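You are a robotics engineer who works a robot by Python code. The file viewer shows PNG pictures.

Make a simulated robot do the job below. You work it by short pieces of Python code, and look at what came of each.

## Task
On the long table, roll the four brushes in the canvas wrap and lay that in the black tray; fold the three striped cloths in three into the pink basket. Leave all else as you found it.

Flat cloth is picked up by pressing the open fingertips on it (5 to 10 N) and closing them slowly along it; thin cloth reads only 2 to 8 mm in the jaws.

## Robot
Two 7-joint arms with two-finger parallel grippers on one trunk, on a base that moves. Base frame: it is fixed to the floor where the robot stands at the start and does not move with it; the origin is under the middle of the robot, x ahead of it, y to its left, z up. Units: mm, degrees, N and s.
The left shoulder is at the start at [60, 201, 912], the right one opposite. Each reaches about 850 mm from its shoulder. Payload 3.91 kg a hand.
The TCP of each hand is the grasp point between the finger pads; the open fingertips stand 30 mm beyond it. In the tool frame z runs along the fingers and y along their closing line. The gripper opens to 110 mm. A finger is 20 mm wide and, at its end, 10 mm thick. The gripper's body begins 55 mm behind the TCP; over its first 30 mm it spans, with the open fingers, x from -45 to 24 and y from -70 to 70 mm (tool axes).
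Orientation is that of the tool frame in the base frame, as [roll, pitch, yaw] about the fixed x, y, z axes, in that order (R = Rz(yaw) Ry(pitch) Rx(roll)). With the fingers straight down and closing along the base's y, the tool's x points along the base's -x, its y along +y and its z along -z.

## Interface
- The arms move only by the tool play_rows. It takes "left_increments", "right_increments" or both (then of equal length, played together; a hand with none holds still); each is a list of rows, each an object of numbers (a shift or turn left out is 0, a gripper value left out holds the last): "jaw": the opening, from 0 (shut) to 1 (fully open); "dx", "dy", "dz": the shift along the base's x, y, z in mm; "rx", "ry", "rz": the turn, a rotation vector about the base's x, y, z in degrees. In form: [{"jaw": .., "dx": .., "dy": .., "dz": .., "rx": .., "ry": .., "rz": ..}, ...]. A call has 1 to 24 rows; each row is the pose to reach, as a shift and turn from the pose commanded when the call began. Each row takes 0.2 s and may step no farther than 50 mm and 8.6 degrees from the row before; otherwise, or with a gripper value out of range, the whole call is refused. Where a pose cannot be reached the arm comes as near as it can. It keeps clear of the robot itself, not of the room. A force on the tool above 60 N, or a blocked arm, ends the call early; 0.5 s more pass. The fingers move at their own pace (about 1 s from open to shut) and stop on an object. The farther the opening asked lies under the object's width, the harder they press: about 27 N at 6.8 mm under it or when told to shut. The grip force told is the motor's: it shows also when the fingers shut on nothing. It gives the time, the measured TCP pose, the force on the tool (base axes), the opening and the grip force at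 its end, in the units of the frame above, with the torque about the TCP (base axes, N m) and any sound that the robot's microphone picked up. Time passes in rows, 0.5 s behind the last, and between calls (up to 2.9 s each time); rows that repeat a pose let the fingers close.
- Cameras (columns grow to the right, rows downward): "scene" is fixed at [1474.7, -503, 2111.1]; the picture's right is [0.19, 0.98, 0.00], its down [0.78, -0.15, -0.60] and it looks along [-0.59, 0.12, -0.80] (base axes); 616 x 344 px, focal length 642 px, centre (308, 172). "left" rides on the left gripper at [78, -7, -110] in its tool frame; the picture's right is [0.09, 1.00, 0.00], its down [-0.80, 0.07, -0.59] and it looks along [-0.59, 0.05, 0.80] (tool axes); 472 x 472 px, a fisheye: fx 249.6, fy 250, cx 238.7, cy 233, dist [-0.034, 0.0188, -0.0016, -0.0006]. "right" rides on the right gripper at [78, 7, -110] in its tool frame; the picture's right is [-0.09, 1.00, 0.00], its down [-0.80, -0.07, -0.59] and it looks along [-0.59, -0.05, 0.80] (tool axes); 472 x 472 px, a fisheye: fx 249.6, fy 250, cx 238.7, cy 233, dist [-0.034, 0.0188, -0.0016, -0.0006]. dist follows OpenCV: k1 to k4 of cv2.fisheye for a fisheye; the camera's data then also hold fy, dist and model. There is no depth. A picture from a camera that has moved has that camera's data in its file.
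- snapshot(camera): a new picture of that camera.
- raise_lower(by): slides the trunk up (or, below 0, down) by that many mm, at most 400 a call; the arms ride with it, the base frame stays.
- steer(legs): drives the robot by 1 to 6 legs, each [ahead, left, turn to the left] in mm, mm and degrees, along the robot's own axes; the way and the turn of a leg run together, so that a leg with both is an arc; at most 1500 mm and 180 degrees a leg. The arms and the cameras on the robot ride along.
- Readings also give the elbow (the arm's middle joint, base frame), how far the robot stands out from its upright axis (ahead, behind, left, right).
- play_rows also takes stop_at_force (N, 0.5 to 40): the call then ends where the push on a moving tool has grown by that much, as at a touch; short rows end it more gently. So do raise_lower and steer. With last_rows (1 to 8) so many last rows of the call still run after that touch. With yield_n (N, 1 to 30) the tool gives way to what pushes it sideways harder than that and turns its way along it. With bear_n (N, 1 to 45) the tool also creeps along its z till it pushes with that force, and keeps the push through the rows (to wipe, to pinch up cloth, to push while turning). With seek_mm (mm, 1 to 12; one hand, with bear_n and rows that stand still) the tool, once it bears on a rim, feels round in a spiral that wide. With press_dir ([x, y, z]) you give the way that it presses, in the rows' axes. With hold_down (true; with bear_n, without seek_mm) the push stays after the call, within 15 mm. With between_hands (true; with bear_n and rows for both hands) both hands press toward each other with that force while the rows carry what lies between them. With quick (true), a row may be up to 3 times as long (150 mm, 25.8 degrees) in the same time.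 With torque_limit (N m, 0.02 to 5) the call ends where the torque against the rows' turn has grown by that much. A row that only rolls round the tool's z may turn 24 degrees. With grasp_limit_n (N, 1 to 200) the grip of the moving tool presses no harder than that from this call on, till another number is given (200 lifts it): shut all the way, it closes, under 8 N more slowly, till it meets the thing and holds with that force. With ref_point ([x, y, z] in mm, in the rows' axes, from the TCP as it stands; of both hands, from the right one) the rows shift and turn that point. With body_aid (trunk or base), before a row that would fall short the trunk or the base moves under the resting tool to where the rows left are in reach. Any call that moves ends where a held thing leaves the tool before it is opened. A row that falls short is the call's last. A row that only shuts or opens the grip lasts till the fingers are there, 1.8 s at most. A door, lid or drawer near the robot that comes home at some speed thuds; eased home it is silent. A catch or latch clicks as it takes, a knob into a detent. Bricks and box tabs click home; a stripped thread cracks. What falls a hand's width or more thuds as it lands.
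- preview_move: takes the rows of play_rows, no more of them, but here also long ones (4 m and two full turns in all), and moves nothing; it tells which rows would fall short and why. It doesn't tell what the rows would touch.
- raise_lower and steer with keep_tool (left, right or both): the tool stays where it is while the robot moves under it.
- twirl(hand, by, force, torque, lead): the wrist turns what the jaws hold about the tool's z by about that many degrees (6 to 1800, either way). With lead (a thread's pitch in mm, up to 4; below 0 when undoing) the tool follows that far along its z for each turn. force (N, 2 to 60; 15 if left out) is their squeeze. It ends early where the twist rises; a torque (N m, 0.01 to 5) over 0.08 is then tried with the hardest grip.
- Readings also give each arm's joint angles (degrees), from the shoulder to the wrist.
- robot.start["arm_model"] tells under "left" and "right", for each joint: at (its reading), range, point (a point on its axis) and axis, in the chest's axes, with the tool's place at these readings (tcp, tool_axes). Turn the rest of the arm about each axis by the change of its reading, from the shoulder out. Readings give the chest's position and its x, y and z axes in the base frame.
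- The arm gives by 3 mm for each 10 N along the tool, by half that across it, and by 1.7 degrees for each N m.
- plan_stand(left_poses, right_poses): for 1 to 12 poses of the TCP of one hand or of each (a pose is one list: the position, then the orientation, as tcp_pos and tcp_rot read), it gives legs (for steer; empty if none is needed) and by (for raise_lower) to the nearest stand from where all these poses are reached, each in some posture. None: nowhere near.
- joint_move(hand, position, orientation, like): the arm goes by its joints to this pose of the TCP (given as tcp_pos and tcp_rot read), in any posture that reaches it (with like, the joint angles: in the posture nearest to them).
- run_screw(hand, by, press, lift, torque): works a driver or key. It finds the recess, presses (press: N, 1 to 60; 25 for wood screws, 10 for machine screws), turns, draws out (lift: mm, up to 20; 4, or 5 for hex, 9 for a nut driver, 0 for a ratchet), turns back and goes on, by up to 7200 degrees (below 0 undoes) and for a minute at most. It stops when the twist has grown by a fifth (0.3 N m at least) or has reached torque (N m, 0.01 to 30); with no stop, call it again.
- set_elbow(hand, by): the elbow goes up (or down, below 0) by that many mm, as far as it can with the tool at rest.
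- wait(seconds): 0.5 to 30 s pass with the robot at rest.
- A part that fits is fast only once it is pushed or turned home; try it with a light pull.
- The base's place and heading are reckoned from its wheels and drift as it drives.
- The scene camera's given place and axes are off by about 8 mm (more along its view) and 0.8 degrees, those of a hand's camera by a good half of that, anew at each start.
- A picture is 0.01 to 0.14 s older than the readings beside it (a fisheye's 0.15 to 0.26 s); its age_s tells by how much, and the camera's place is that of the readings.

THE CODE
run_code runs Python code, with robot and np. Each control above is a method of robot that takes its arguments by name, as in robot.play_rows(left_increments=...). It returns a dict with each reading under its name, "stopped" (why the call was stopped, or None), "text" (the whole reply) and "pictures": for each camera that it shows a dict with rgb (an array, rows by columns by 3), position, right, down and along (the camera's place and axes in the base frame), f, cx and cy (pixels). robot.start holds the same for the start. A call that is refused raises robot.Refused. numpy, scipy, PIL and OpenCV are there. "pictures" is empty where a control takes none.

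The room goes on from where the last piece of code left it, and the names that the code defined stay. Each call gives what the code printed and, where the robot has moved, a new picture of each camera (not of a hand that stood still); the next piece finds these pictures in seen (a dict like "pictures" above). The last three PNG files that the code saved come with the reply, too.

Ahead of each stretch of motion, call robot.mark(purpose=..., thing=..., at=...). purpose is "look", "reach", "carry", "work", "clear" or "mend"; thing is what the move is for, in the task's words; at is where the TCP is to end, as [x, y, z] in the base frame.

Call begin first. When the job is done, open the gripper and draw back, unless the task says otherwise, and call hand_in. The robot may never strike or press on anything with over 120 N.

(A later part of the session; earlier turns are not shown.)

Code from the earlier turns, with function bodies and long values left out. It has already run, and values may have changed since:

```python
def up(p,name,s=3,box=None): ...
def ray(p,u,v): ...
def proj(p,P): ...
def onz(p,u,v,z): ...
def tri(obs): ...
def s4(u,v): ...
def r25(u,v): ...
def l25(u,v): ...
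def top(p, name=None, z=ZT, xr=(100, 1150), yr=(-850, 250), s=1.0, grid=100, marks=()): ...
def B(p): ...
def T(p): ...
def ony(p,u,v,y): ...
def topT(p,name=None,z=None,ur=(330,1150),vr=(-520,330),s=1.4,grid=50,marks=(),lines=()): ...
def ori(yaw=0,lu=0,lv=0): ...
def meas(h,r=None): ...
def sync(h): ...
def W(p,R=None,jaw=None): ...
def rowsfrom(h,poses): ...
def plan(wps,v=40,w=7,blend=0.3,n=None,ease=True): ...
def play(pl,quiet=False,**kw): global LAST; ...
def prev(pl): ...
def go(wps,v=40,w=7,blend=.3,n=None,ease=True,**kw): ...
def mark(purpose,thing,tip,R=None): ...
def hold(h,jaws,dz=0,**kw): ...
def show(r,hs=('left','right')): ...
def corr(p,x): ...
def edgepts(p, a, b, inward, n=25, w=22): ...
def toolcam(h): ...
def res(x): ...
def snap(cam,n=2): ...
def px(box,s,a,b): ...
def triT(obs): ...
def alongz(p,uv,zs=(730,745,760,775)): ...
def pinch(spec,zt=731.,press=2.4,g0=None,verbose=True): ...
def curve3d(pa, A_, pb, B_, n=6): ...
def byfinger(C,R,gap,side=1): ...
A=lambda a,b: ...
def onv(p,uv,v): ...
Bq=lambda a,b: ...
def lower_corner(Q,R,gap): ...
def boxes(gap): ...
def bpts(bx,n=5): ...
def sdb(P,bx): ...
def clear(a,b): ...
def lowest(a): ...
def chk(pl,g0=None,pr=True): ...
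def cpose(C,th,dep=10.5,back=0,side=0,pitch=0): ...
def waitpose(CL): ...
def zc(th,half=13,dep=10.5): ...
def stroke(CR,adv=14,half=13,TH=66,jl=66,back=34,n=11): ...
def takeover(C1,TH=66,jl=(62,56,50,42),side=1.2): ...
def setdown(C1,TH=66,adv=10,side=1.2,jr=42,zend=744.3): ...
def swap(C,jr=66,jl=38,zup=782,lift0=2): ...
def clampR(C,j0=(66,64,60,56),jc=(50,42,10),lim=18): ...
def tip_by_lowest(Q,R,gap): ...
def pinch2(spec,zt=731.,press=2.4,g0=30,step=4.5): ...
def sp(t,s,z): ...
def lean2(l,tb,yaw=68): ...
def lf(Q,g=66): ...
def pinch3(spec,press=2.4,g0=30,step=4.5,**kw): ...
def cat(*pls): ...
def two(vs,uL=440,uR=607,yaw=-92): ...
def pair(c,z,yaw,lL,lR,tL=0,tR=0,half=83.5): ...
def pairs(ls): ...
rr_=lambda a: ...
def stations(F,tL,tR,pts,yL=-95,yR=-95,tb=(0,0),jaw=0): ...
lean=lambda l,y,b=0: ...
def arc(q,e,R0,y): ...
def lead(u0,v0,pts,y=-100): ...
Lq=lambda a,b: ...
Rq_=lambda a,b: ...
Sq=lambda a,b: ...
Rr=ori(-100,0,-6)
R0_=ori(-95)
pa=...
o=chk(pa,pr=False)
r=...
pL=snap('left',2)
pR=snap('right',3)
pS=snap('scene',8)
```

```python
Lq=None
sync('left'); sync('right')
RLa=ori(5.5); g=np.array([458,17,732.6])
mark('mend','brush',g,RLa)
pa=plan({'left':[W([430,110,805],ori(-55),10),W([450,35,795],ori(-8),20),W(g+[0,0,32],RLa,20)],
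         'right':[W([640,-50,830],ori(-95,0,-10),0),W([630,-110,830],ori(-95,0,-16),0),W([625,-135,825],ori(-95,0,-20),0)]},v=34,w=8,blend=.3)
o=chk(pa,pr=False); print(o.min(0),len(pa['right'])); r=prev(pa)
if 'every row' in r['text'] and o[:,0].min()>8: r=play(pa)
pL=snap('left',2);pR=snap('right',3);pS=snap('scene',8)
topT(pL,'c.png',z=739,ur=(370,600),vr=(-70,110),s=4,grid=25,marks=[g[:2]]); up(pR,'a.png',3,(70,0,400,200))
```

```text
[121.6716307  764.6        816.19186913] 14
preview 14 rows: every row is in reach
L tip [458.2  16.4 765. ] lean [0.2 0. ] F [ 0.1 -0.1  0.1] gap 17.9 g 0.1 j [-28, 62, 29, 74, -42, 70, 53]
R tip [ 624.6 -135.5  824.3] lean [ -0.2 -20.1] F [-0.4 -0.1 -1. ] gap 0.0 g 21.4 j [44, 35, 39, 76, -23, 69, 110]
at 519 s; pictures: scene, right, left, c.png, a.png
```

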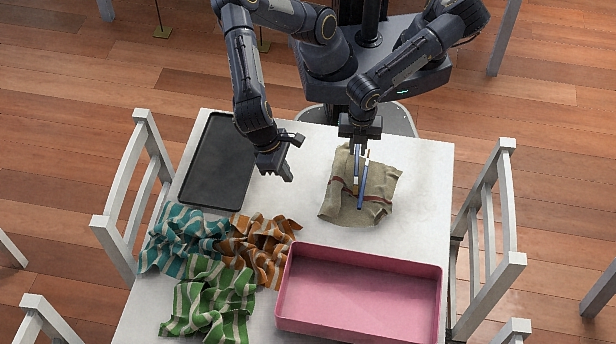

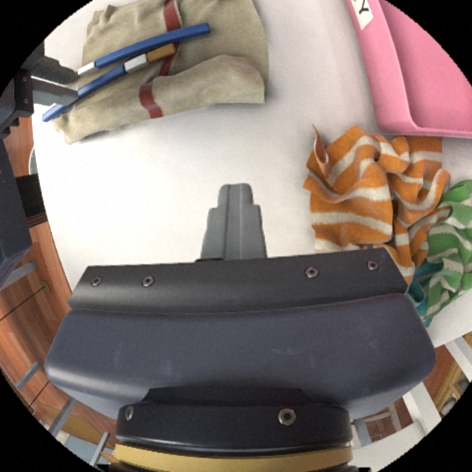

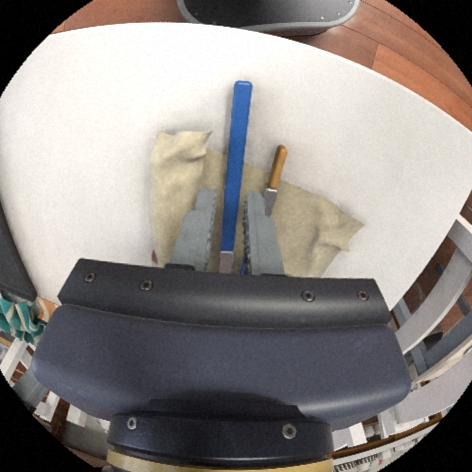

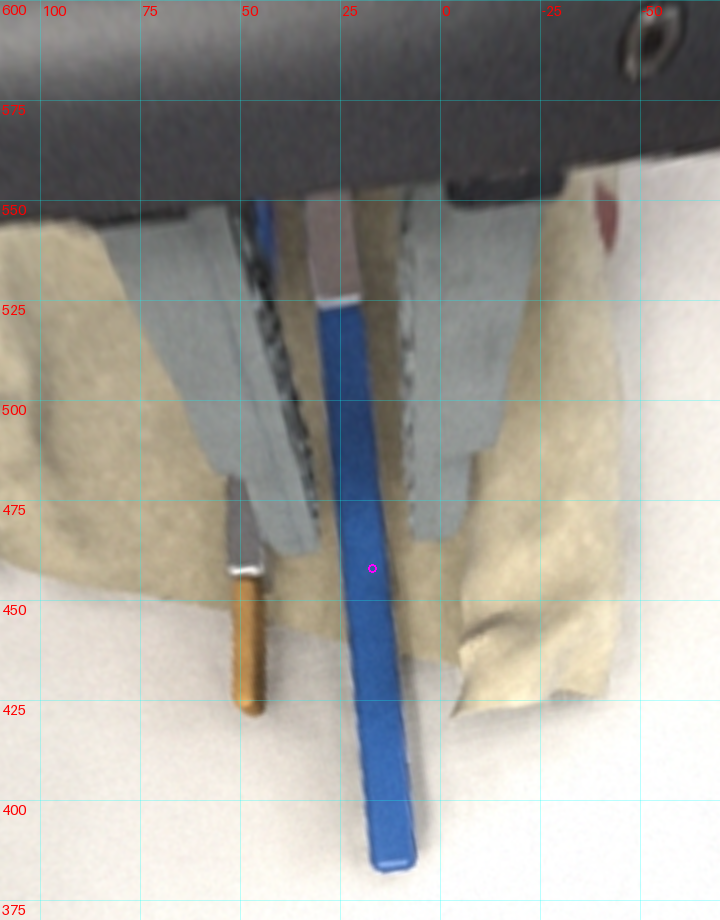

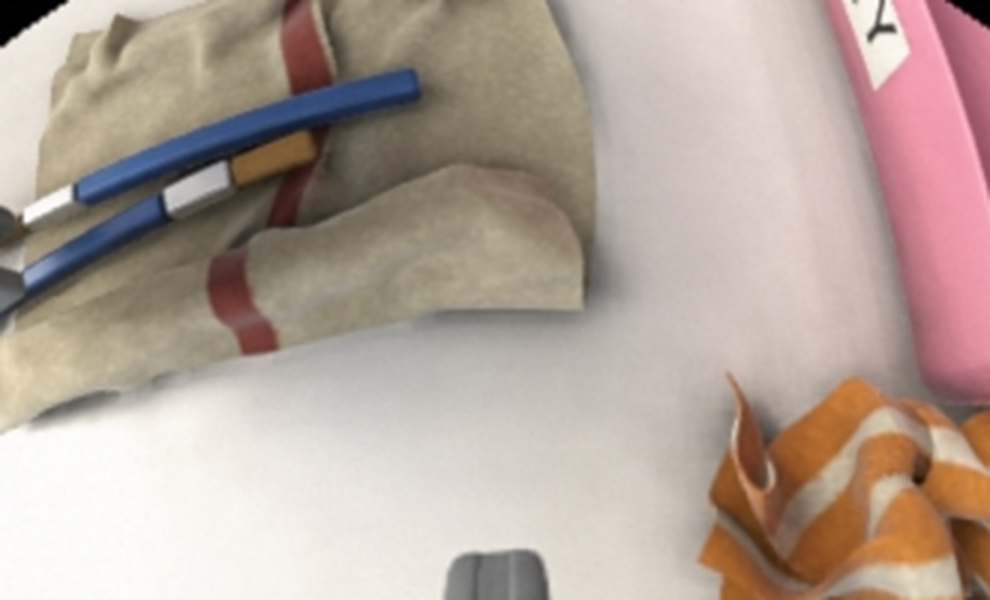

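```python
sync('left')
g=np.array([458,18.3,732.7])
r=play(cat(plan({'left':[W(g,RLa,20)]},v=16),{'left':[(g,RLa,0)]}))
if 8<r['left_finger_gap']<15:
    R1=ori(0); q=np.array([526,10,733.2])
    pl=plan({'left':[W(g+[4,-1,10],ori(3)),W(q+[-6,1,10],R1),W(q,R1)]},v=18,blend=.2)
    r=play(pl)
    r=play({'left':[(q,R1,18)]},quiet=True)
    r=play(plan({'left':[W(q+[0,0,24],R1,18),W([505,44,765],R1,22)]},v=16,blend=.2))
pL=snap('left',2);pR=snap('right',3);pS=snap('scene',8)
topT(pL,'c.png',z=739,ur=(390,620),vr=(-70,110),s=4,grid=25); up(pR,'a.png',3,(70,0,400,200)); up(pS,'s.png',7,(295,115,430,240))
```

```text
L tip [457.9  18.8 732.3] lean [ 0.  -0.2] F [-0.1 -0.1  0. ] gap 10.9 g 27.1 j [-28, 65, 27, 76, -43, 66, 54]
R tip [ 624.9 -136.1  824.9] lean [ -0.2 -20. ] F [-0.  -0.2 -0.1] gap 0.0 g 21.5 j [44, 35, 39, 76, -23, 69, 110]
L tip [525.9  10.1 732.6] lean [ 0.  -0.1] F [-0.2 -0.2  0.1] gap 10.9 g 27.1 j [-30, 74, 27, 54, -43, 74, 39]
R tip [ 625.  -135.8  824.7] lean [ -0.2 -20. ] F [-0.1 -0.6 -0.2] gap 0.0 g 21.1 j [44, 35, 39, 76, -23, 69, 110]
L tip [504.7  44.4 764.1] lean [ 0.1 -0.2] F [ 0.   0.  -0.1] gap 20.8 g 0.1 j [-25, 66, 29, 64, -43, 74, 40]
R tip [ 625.  -135.8  824.7] lean [ -0.2 -20. ] F [-0.2 -0.4 -0.2] gap 0.0 g 21.5 j [44, 35, 39, 76, -23, 69, 110]
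at 525 s; pictures: scene, left, c.png, a.png, s.png
```

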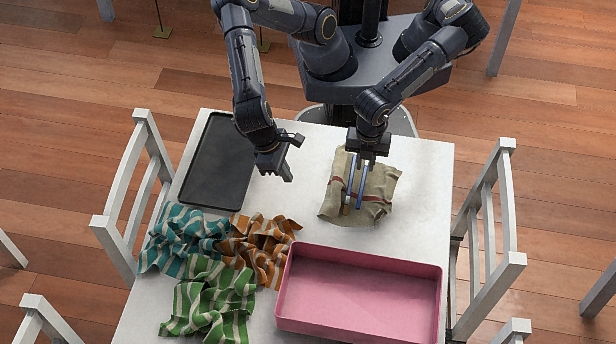

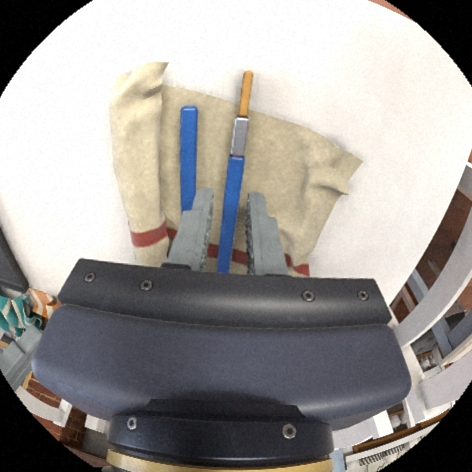

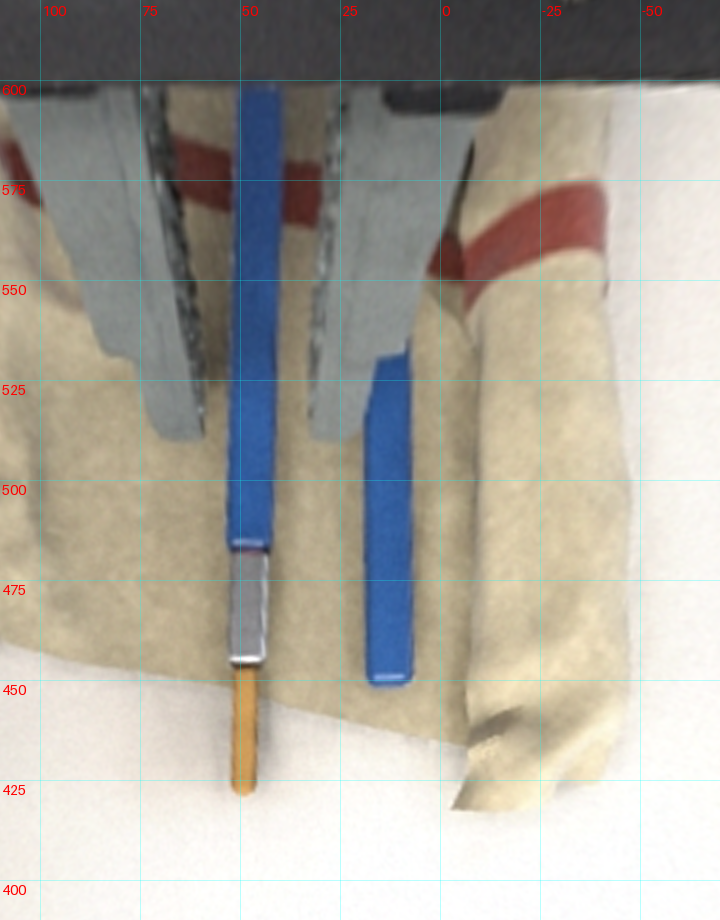

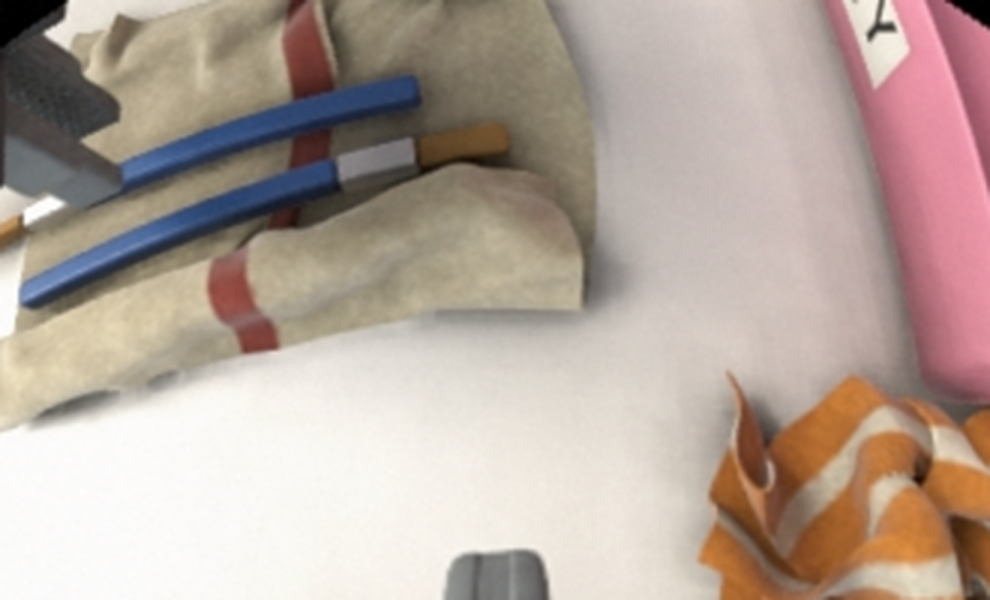

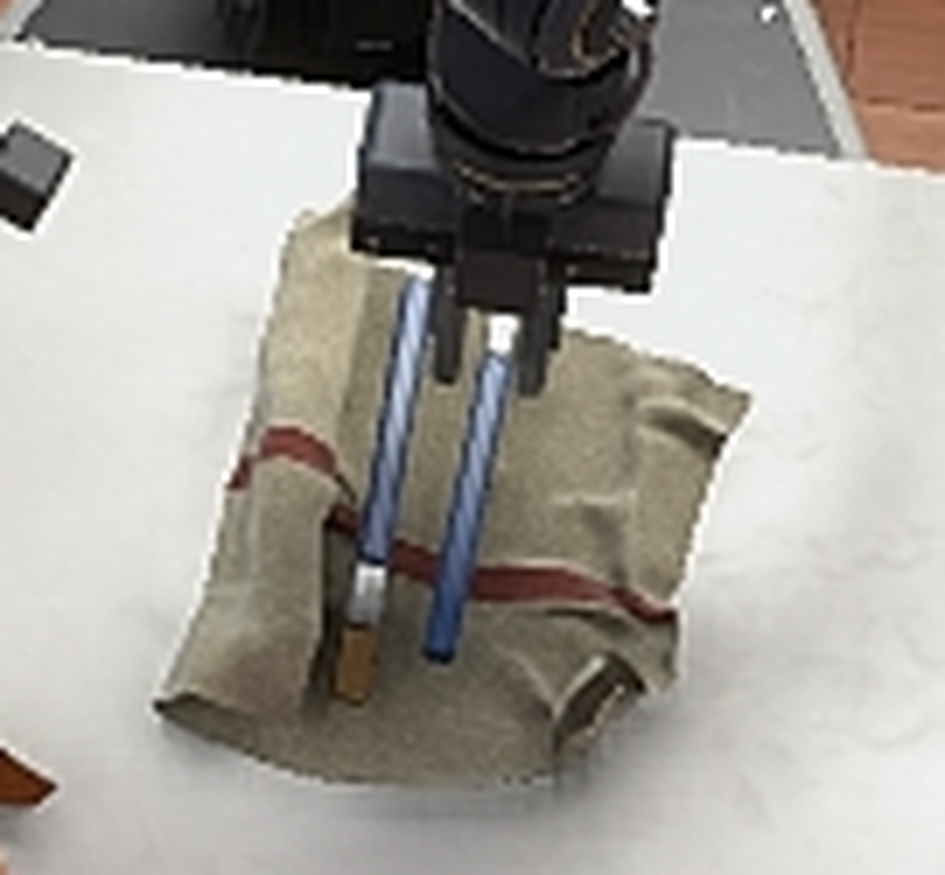

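```python
sync('left')
R1=ori(-1); g=np.array([505,46.3,732.7])
r=play(cat(plan({'left':[W(g,R1,22)]},v=16),{'left':[(g,R1,0)]}))
if 8<r['left_finger_gap']<15:
    q=np.array([533,34,733.2])
    r=play(plan({'left':[W(g+[3,-1,8],R1),W(q+[-4,1,8],R1),W(q,R1)]},v=16,blend=.2),quiet=True)
    r=play({'left':[(q+[0,1,0],R1,17)]},quiet=True)
    pl=plan({'left':[W(q+[0,1,24],R1,17),W([540,56,775],ori(-45),50),W([545,62,765],ori(-90,0,12),90)]},v=20,w=8,blend=.2)
    o=chk(pl,pr=False); print(o.min(0)); r=prev(pl)
    if 'every row' in r['text'] and o[:,0].min()>8: r=play(pl)
pL=snap('left',3);pR=snap('right',3);pS=snap('scene',8)
up(pL,'c.png',3.5,(100,120,400,290)); up(pR,'a.png',3,(70,0,400,200)); up(pS,'s.png',7,(295,115,430,240))
```

```text
L tip [504.8  46.4 733.1] lean [-0.1 -0.1] F [-0.1 -0.1  0. ] gap 10.9 g 26.9 j [-24, 69, 28, 66, -45, 70, 40]
R tip [ 625.  -135.8  824.7] lean [ -0.2 -20. ] F [-0.1 -0.3  0.1] gap 0.0 g 21.3 j [44, 35, 39, 76, -23, 69, 110]
[ 83.2087476  743.31960564 821.29472327]
preview 15 rows: every row is in reach
L tip [545.1  61.3 765.5] lean [ 0.  12.2] F [-0.9 -0.   0.2] gap 90.9 g 0.0 j [-13, 73, 46, 56, -50, 77, -57]
R tip [ 625.  -135.8  824.7] lean [ -0.2 -20. ] F [-0.3 -0.2  0. ] gap 0.0 g 21.2 j [44, 35, 39, 76, -23, 69, 110]
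at 533 s; pictures: scene, left, c.png, a.png, s.png
```

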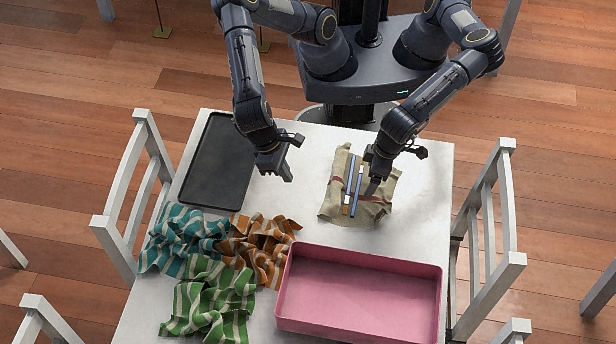

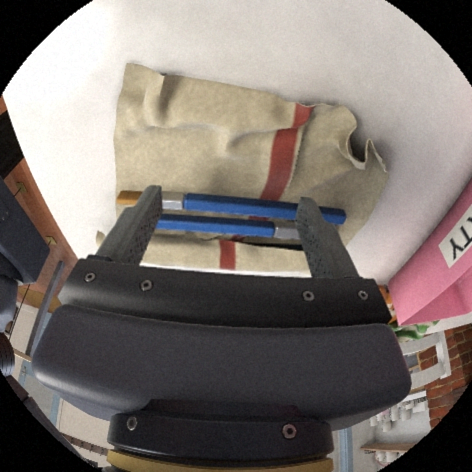

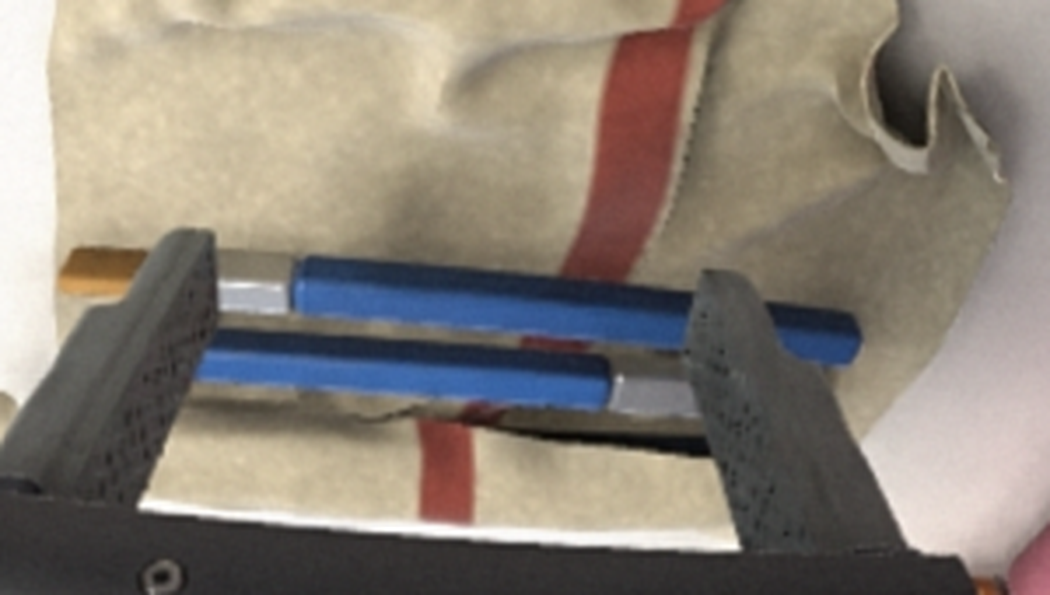

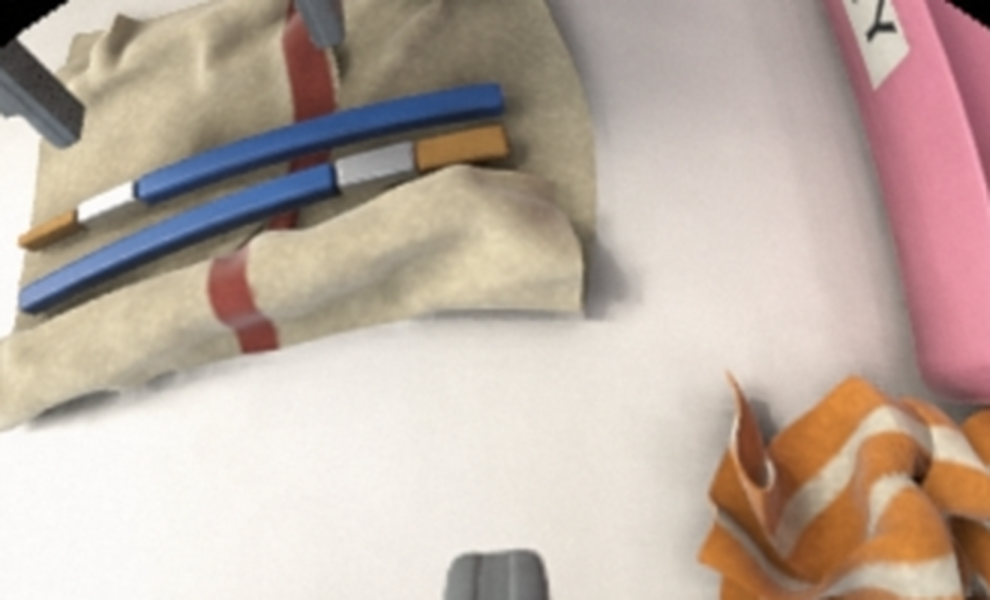

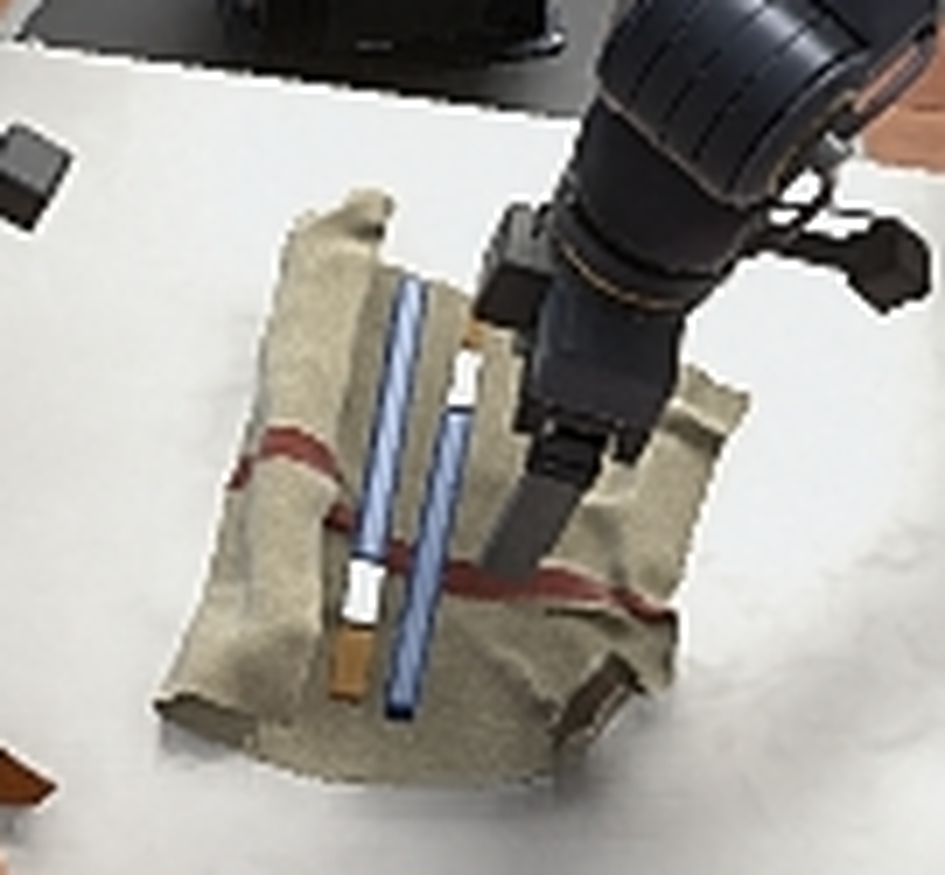

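```python
Lq=lambda a,b:(pL,px((100,120),3.5,a,b))
for q in [(620,438),(690,443)]: print('inner brush',alongz(pL,Lq(*q)[1],(732,737,742)))
for q in [(250,422),(350,422),(445,422),(560,440),(690,457)]: print('edge',onv(pL,Lq(*q)[1],-8))
sync('left')
R1=ori(-90)
pl=plan({'left':[W([552,60,738],R1,94),W([552,52,735],R1,94),W([552,17,735],R1,94),W([552,26,738],R1,94),W([550,34,772],ori(-90,0,6),94)]},v=10,w=7,blend=.1)
mark('mend','brush',[552,17,735],R1)
r=prev(pl)
if 'every row' in r['text']: r=play(pl)
pL=snap('left',3);pR=snap('right',3);pS=snap('scene',8)
up(pL,'c.png',3.5,(100,120,400,290)); up(pR,'a.png',3,(70,0,400,200)); up(pS,'s.png',7,(295,115,430,240))
```

```text
inner brush [[599.0, -22.0, 732.0], [597.0, -15.0, 737.0], [596.0, -9.0, 742.0]]
inner brush [[621.0, -22.0, 732.0], [618.0, -16.0, 737.0], [616.0, -9.0, 742.0]]
edge [496.7  -8.  746.8]
edge [523.2  -8.  744.1]
edge [548.2  -8.  741.7]
edge [578.8  -8.  745.1]
edge [614.5  -8.  748. ]
preview 14 rows: every row is in reach
L tip [550.   34.5 771.7] lean [0.2 6. ] F [-0.4  0.  -0.1] gap 93.8 g 0.0 j [-21, 76, 44, 49, -53, 82, -54]
R tip [ 625.  -135.8  824.6] lean [ -0.2 -20. ] F [ 0.1 -0.4 -0.1] gap 0.0 g 21.1 j [45, 36, 41, 76, -24, 69, 110]
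at 536 s; pictures: scene, left, c.png, a.png, s.png
```

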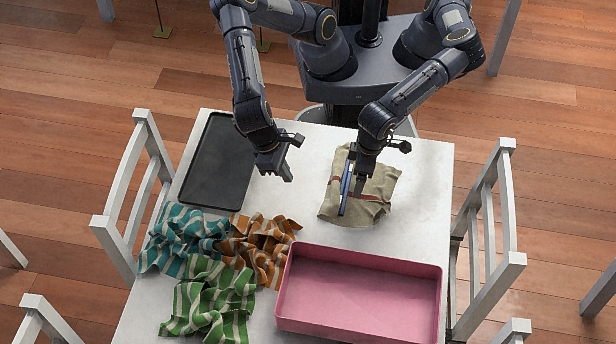

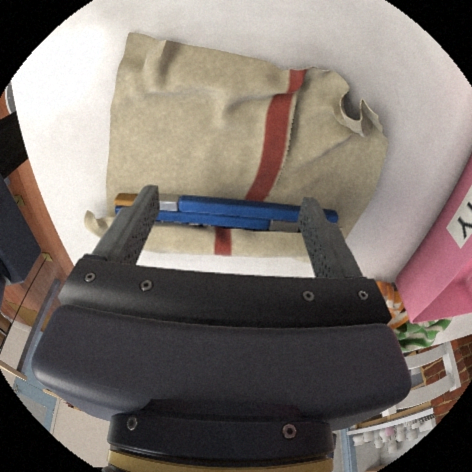

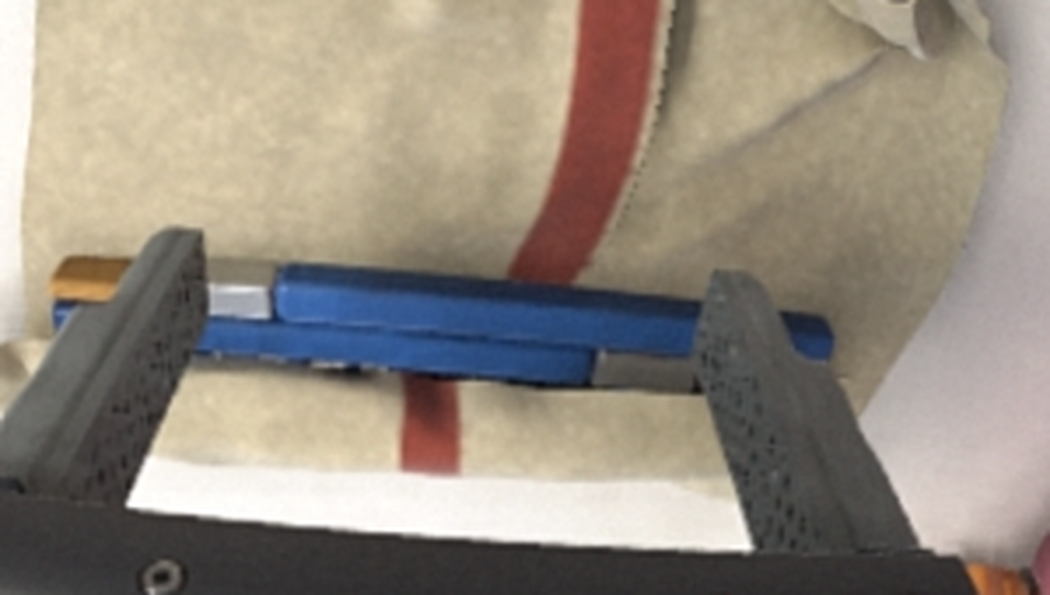

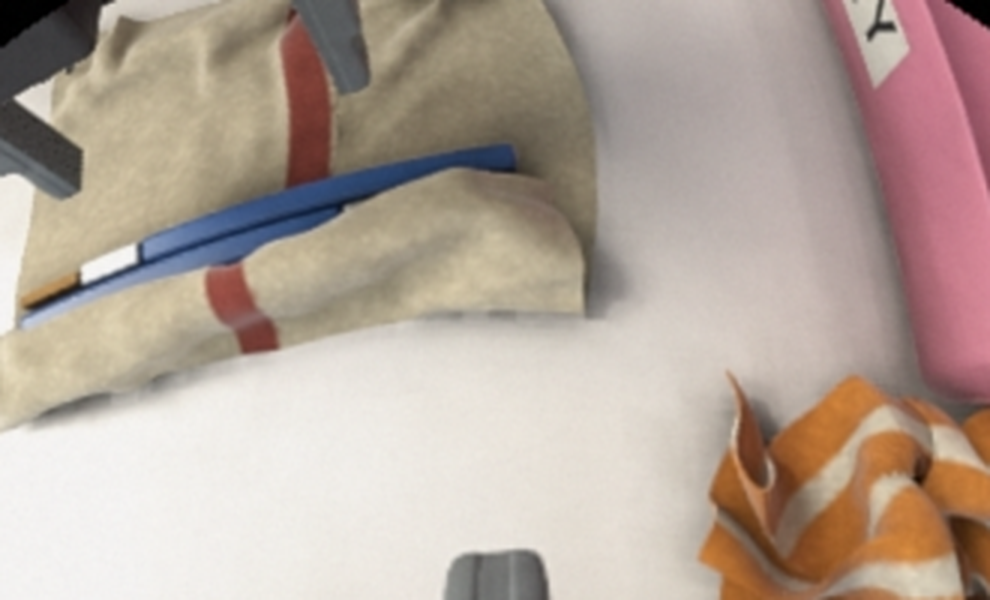

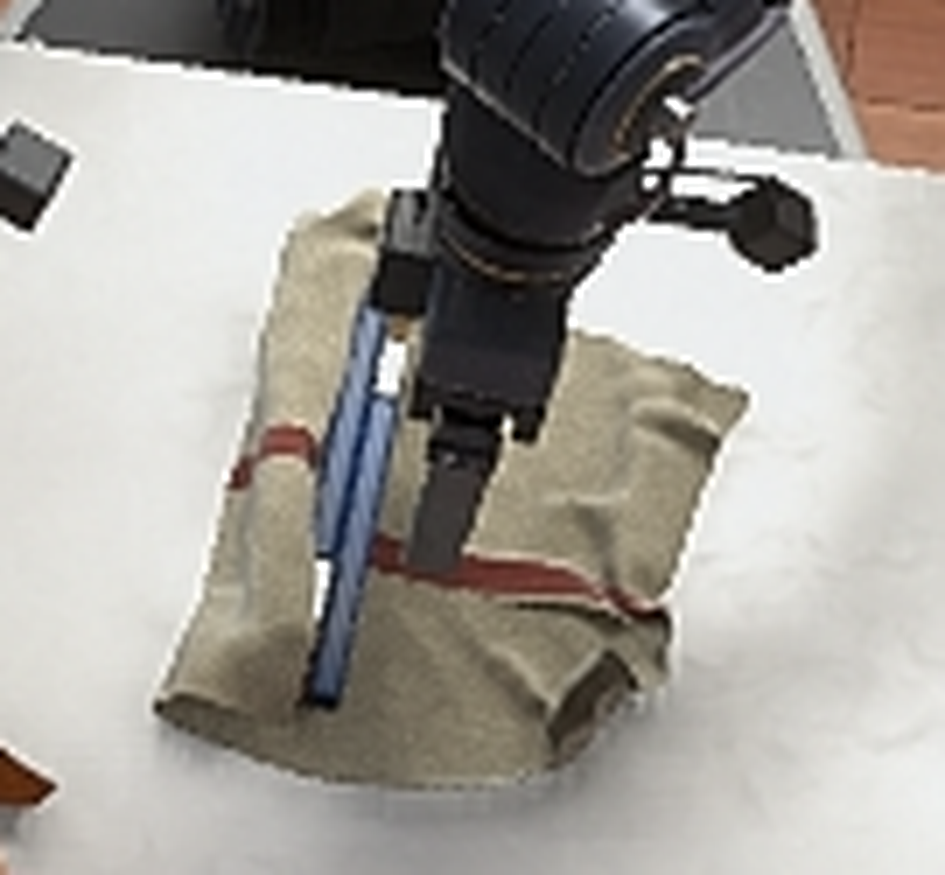

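```python
sync('left'); sync('right')
R1=ori(-90,0,4)
pl=plan({'left':[W([550,-20,780],R1,80),W([548,-56,776],R1,70),W([548,-58,750],R1,70),W([548,-30,749.5],R1,70),W([548,6,750],R1,70),W([548,22,772],R1,70)],
         'right':[W([650,-190,835],ori(-95,0,-24),0)]*6},v=13,w=7,blend=.12)
o=chk(pl,pr=False); print(o.min(0)); r=prev(pl)
mark('mend','canvas wrap',[548,6,750],R1)
if 'every row' in r['text'] and o[:,0].min()>8: r=play(pl)
pL=snap('left',3);pR=snap('right',3);pS=snap('scene',8)
up(pL,'c.png',3.5,(80,120,400,290)); up(pR,'a.png',3,(70,0,400,200)); up(pS,'s.png',7,(295,115,430,240))
```

```text
[ 78.86389142 748.83444887 822.00135827]
preview 19 rows: every row is in reach
L tip [548.5  21.7 772.3] lean [0.2 4. ] F [-0.4 -0.1 -0.1] gap 69.8 g 0.1 j [-24, 77, 43, 47, -53, 83, -53]
R tip [ 650.5 -190.1  835. ] lean [ -0.1 -23.8] F [-0.2 -0.2 -0.1] gap 0.0 g 21.7 j [50, 39, 41, 65, -20, 76, 101]
at 540 s; pictures: scene, right, left, c.png, a.png, s.png
```

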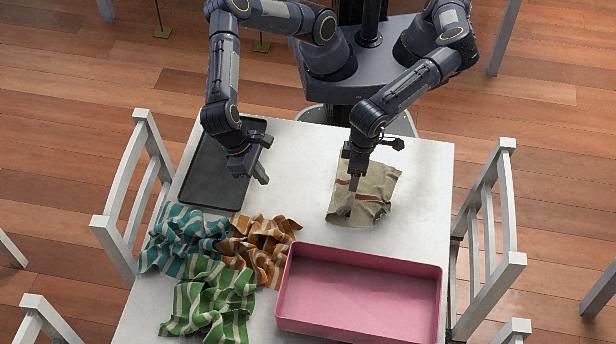

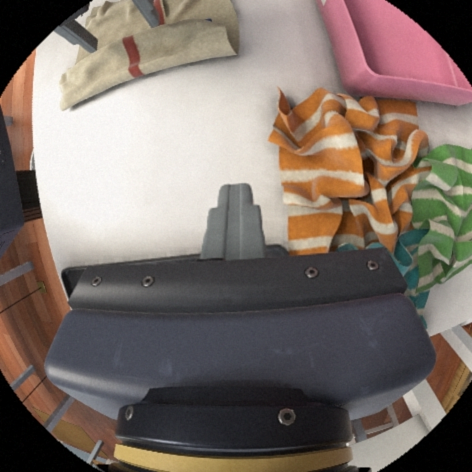

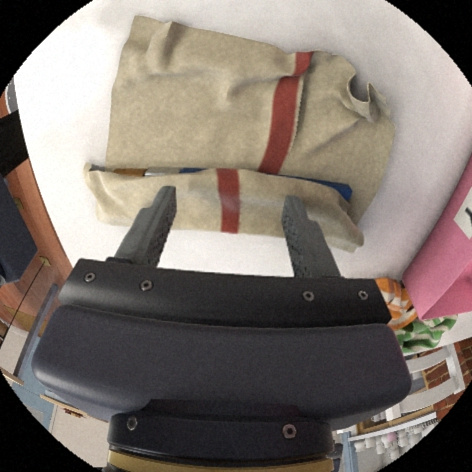

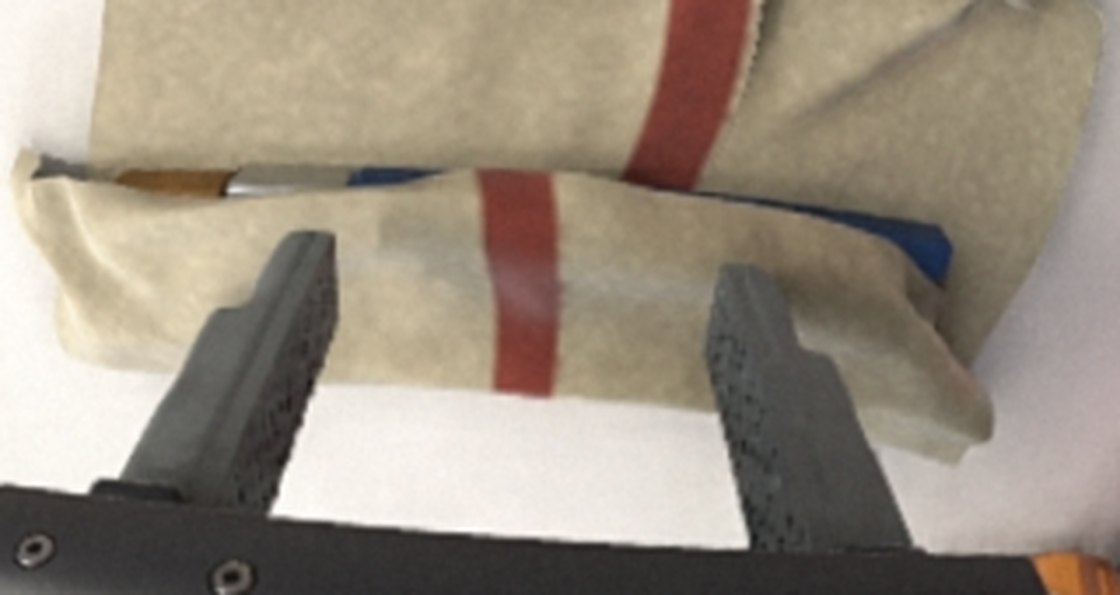

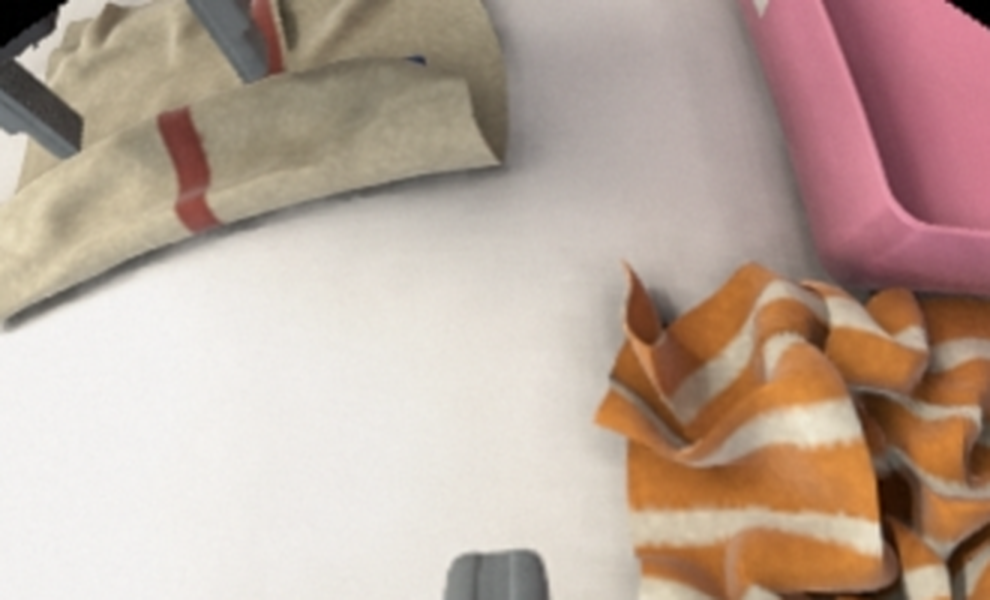

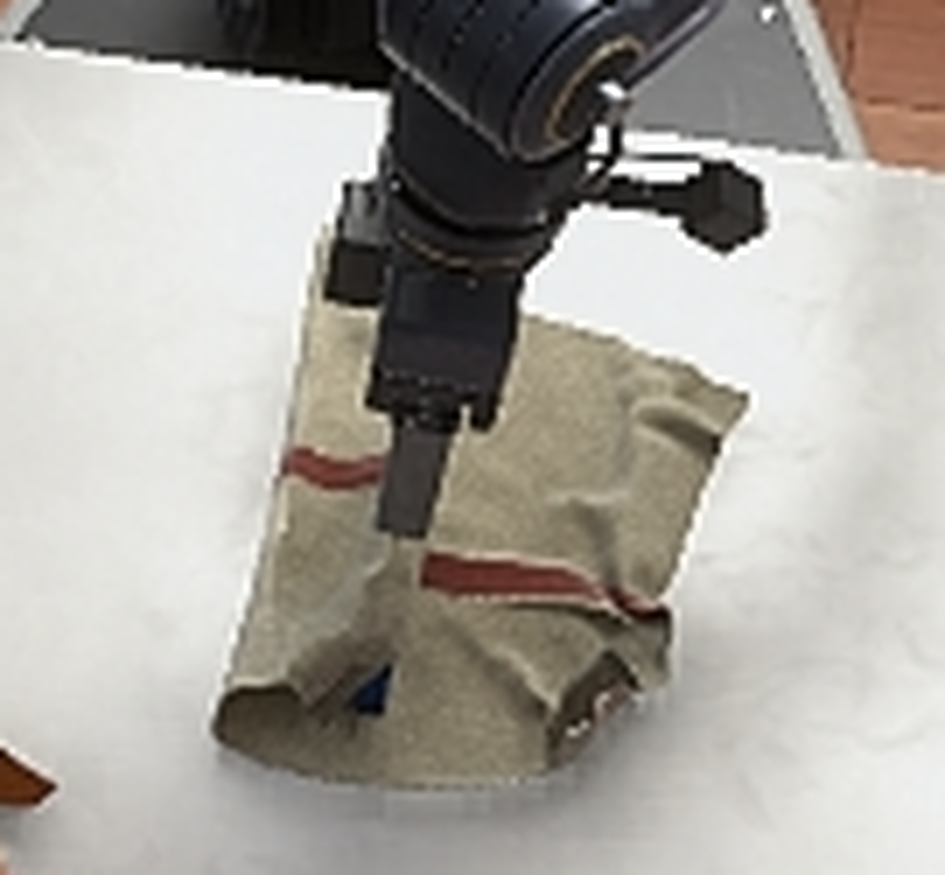

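```python
topT(pL,'a.png',z=738,ur=(400,700),vr=(-70,170),s=3.2,grid=25)
topT(pS,'b.png',z=738,ur=(400,700),vr=(-70,170),s=3.2,grid=25)
up(pL,'c.png',8,(290,35,410,145))
Lq=lambda a,b:(pL,px((80,120),3.5,a,b)); Rq_=lambda a,b:(pR,px((70,0),3,a,b))
print(triT([Lq(478,172),Rq_(157,113)]),triT([Lq(552,172),Rq_(188,106)]),triT([Lq(525,393),Rq_(205,228)]))
```

```text
(array([537.2,  31.6, 747.4]), [1.9, 1.9]) (array([551.5,  31.3, 744.5]), [2.9, 2.9]) (array([552.6, -32.9, 739.8]), [1.0, 1.0])
at 540 s; pictures: a.png, b.png, c.png
```

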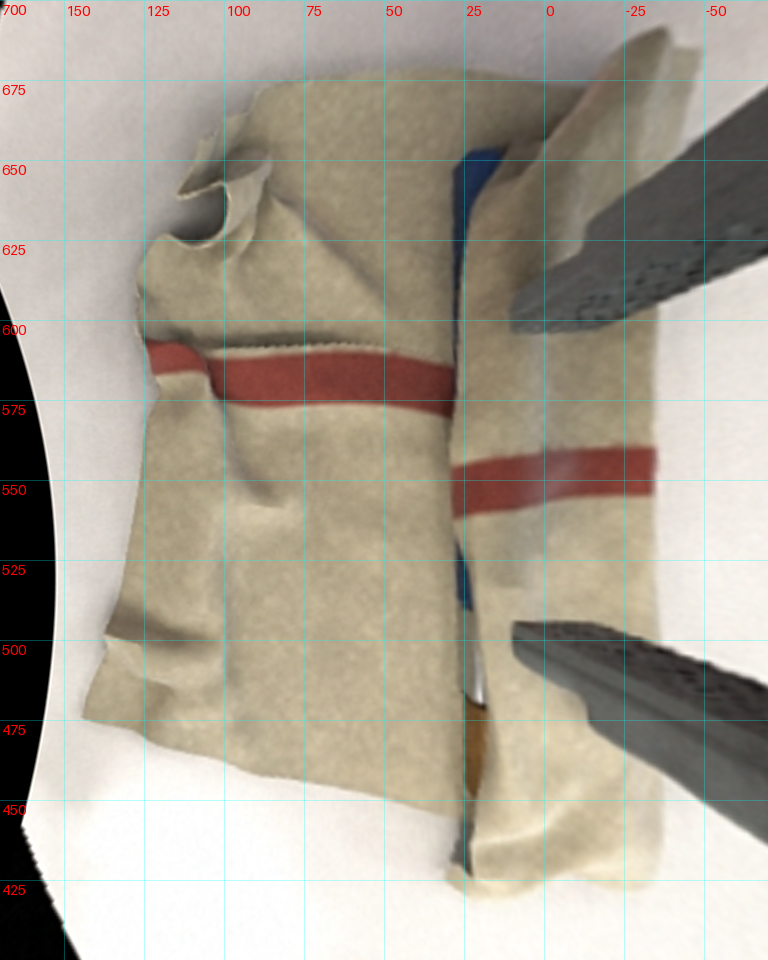

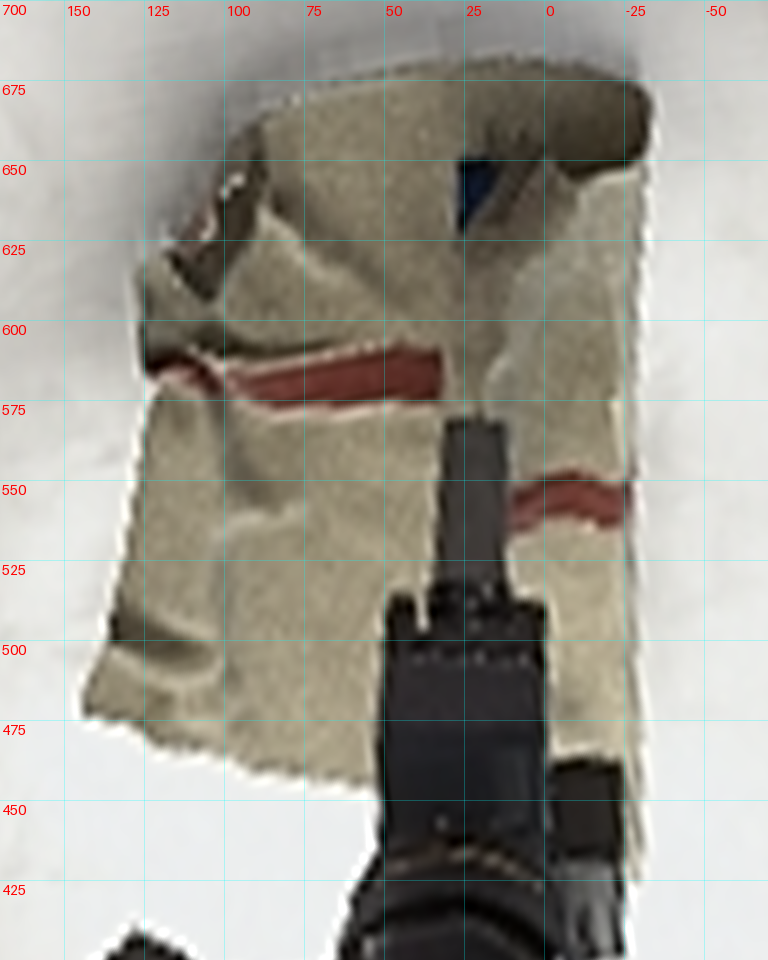

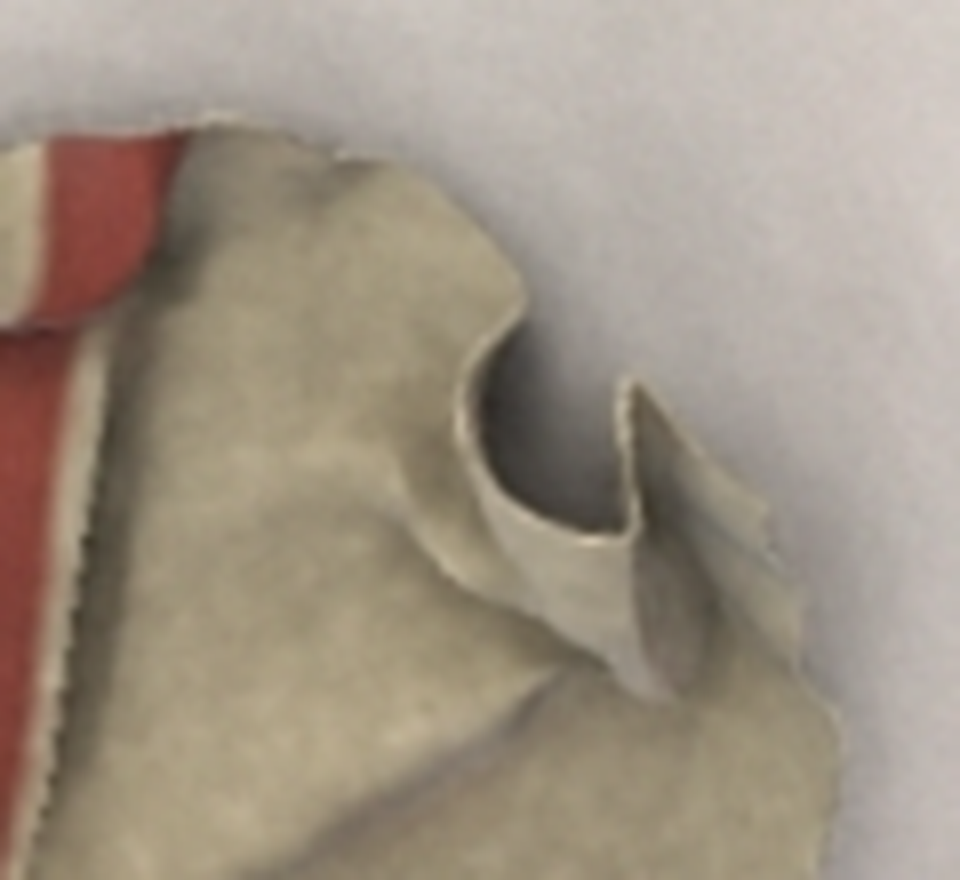

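```python
sync('left'); sync('right')
mark('reach','canvas wrap',[497,131,731],ori(-103))
pl=plan({'left':[W([520,90,782],ori(-96,-2,2),45),W([494,131,765],ori(-103,-3,0),29),W([493,131,760],ori(-103,-3,0),29)],
         'right':[W([665,-100,830],ori(-95,0,-16),0),W([660,40,805],ori(-98,0,-6),20),W([646,104,778],ori(-100),30)]},v=30,w=7,blend=.3)
o=chk(pl,pr=False); print(o.min(0)); r=prev(pl)
if 'every row' in r['text'] and o[:,0].min()>8: r=play(pl)
pL=snap('left',3);pR=snap('right',3);pS=snap('scene',8)
up(pL,'c.png',5,(260,130,440,260)); up(pR,'a.png',7,(150,110,300,230)); topT(pL,'b.png',z=733,ur=(440,680),vr=(40,190),s=4,grid=25)
```

```text
[ 39.26316068 758.63290228 778.        ]
preview 12 rows: every row is in reach
L tip [492.6 131.4 760.3] lean [-3.4 -0. ] F [0.3 0.1 0. ] gap 27.8 g 0.1 j [-7, 62, 43, 78, -58, 73, -60]
R tip [645.3 104.8 777.5] lean [ 0.2 -0.1] F [-0.1  0.4  0.5] gap 28.5 g 0.1 j [0, 61, 24, 50, -41, 80, 145]
at 543 s; pictures: scene, right, left, c.png, a.png, b.png
```

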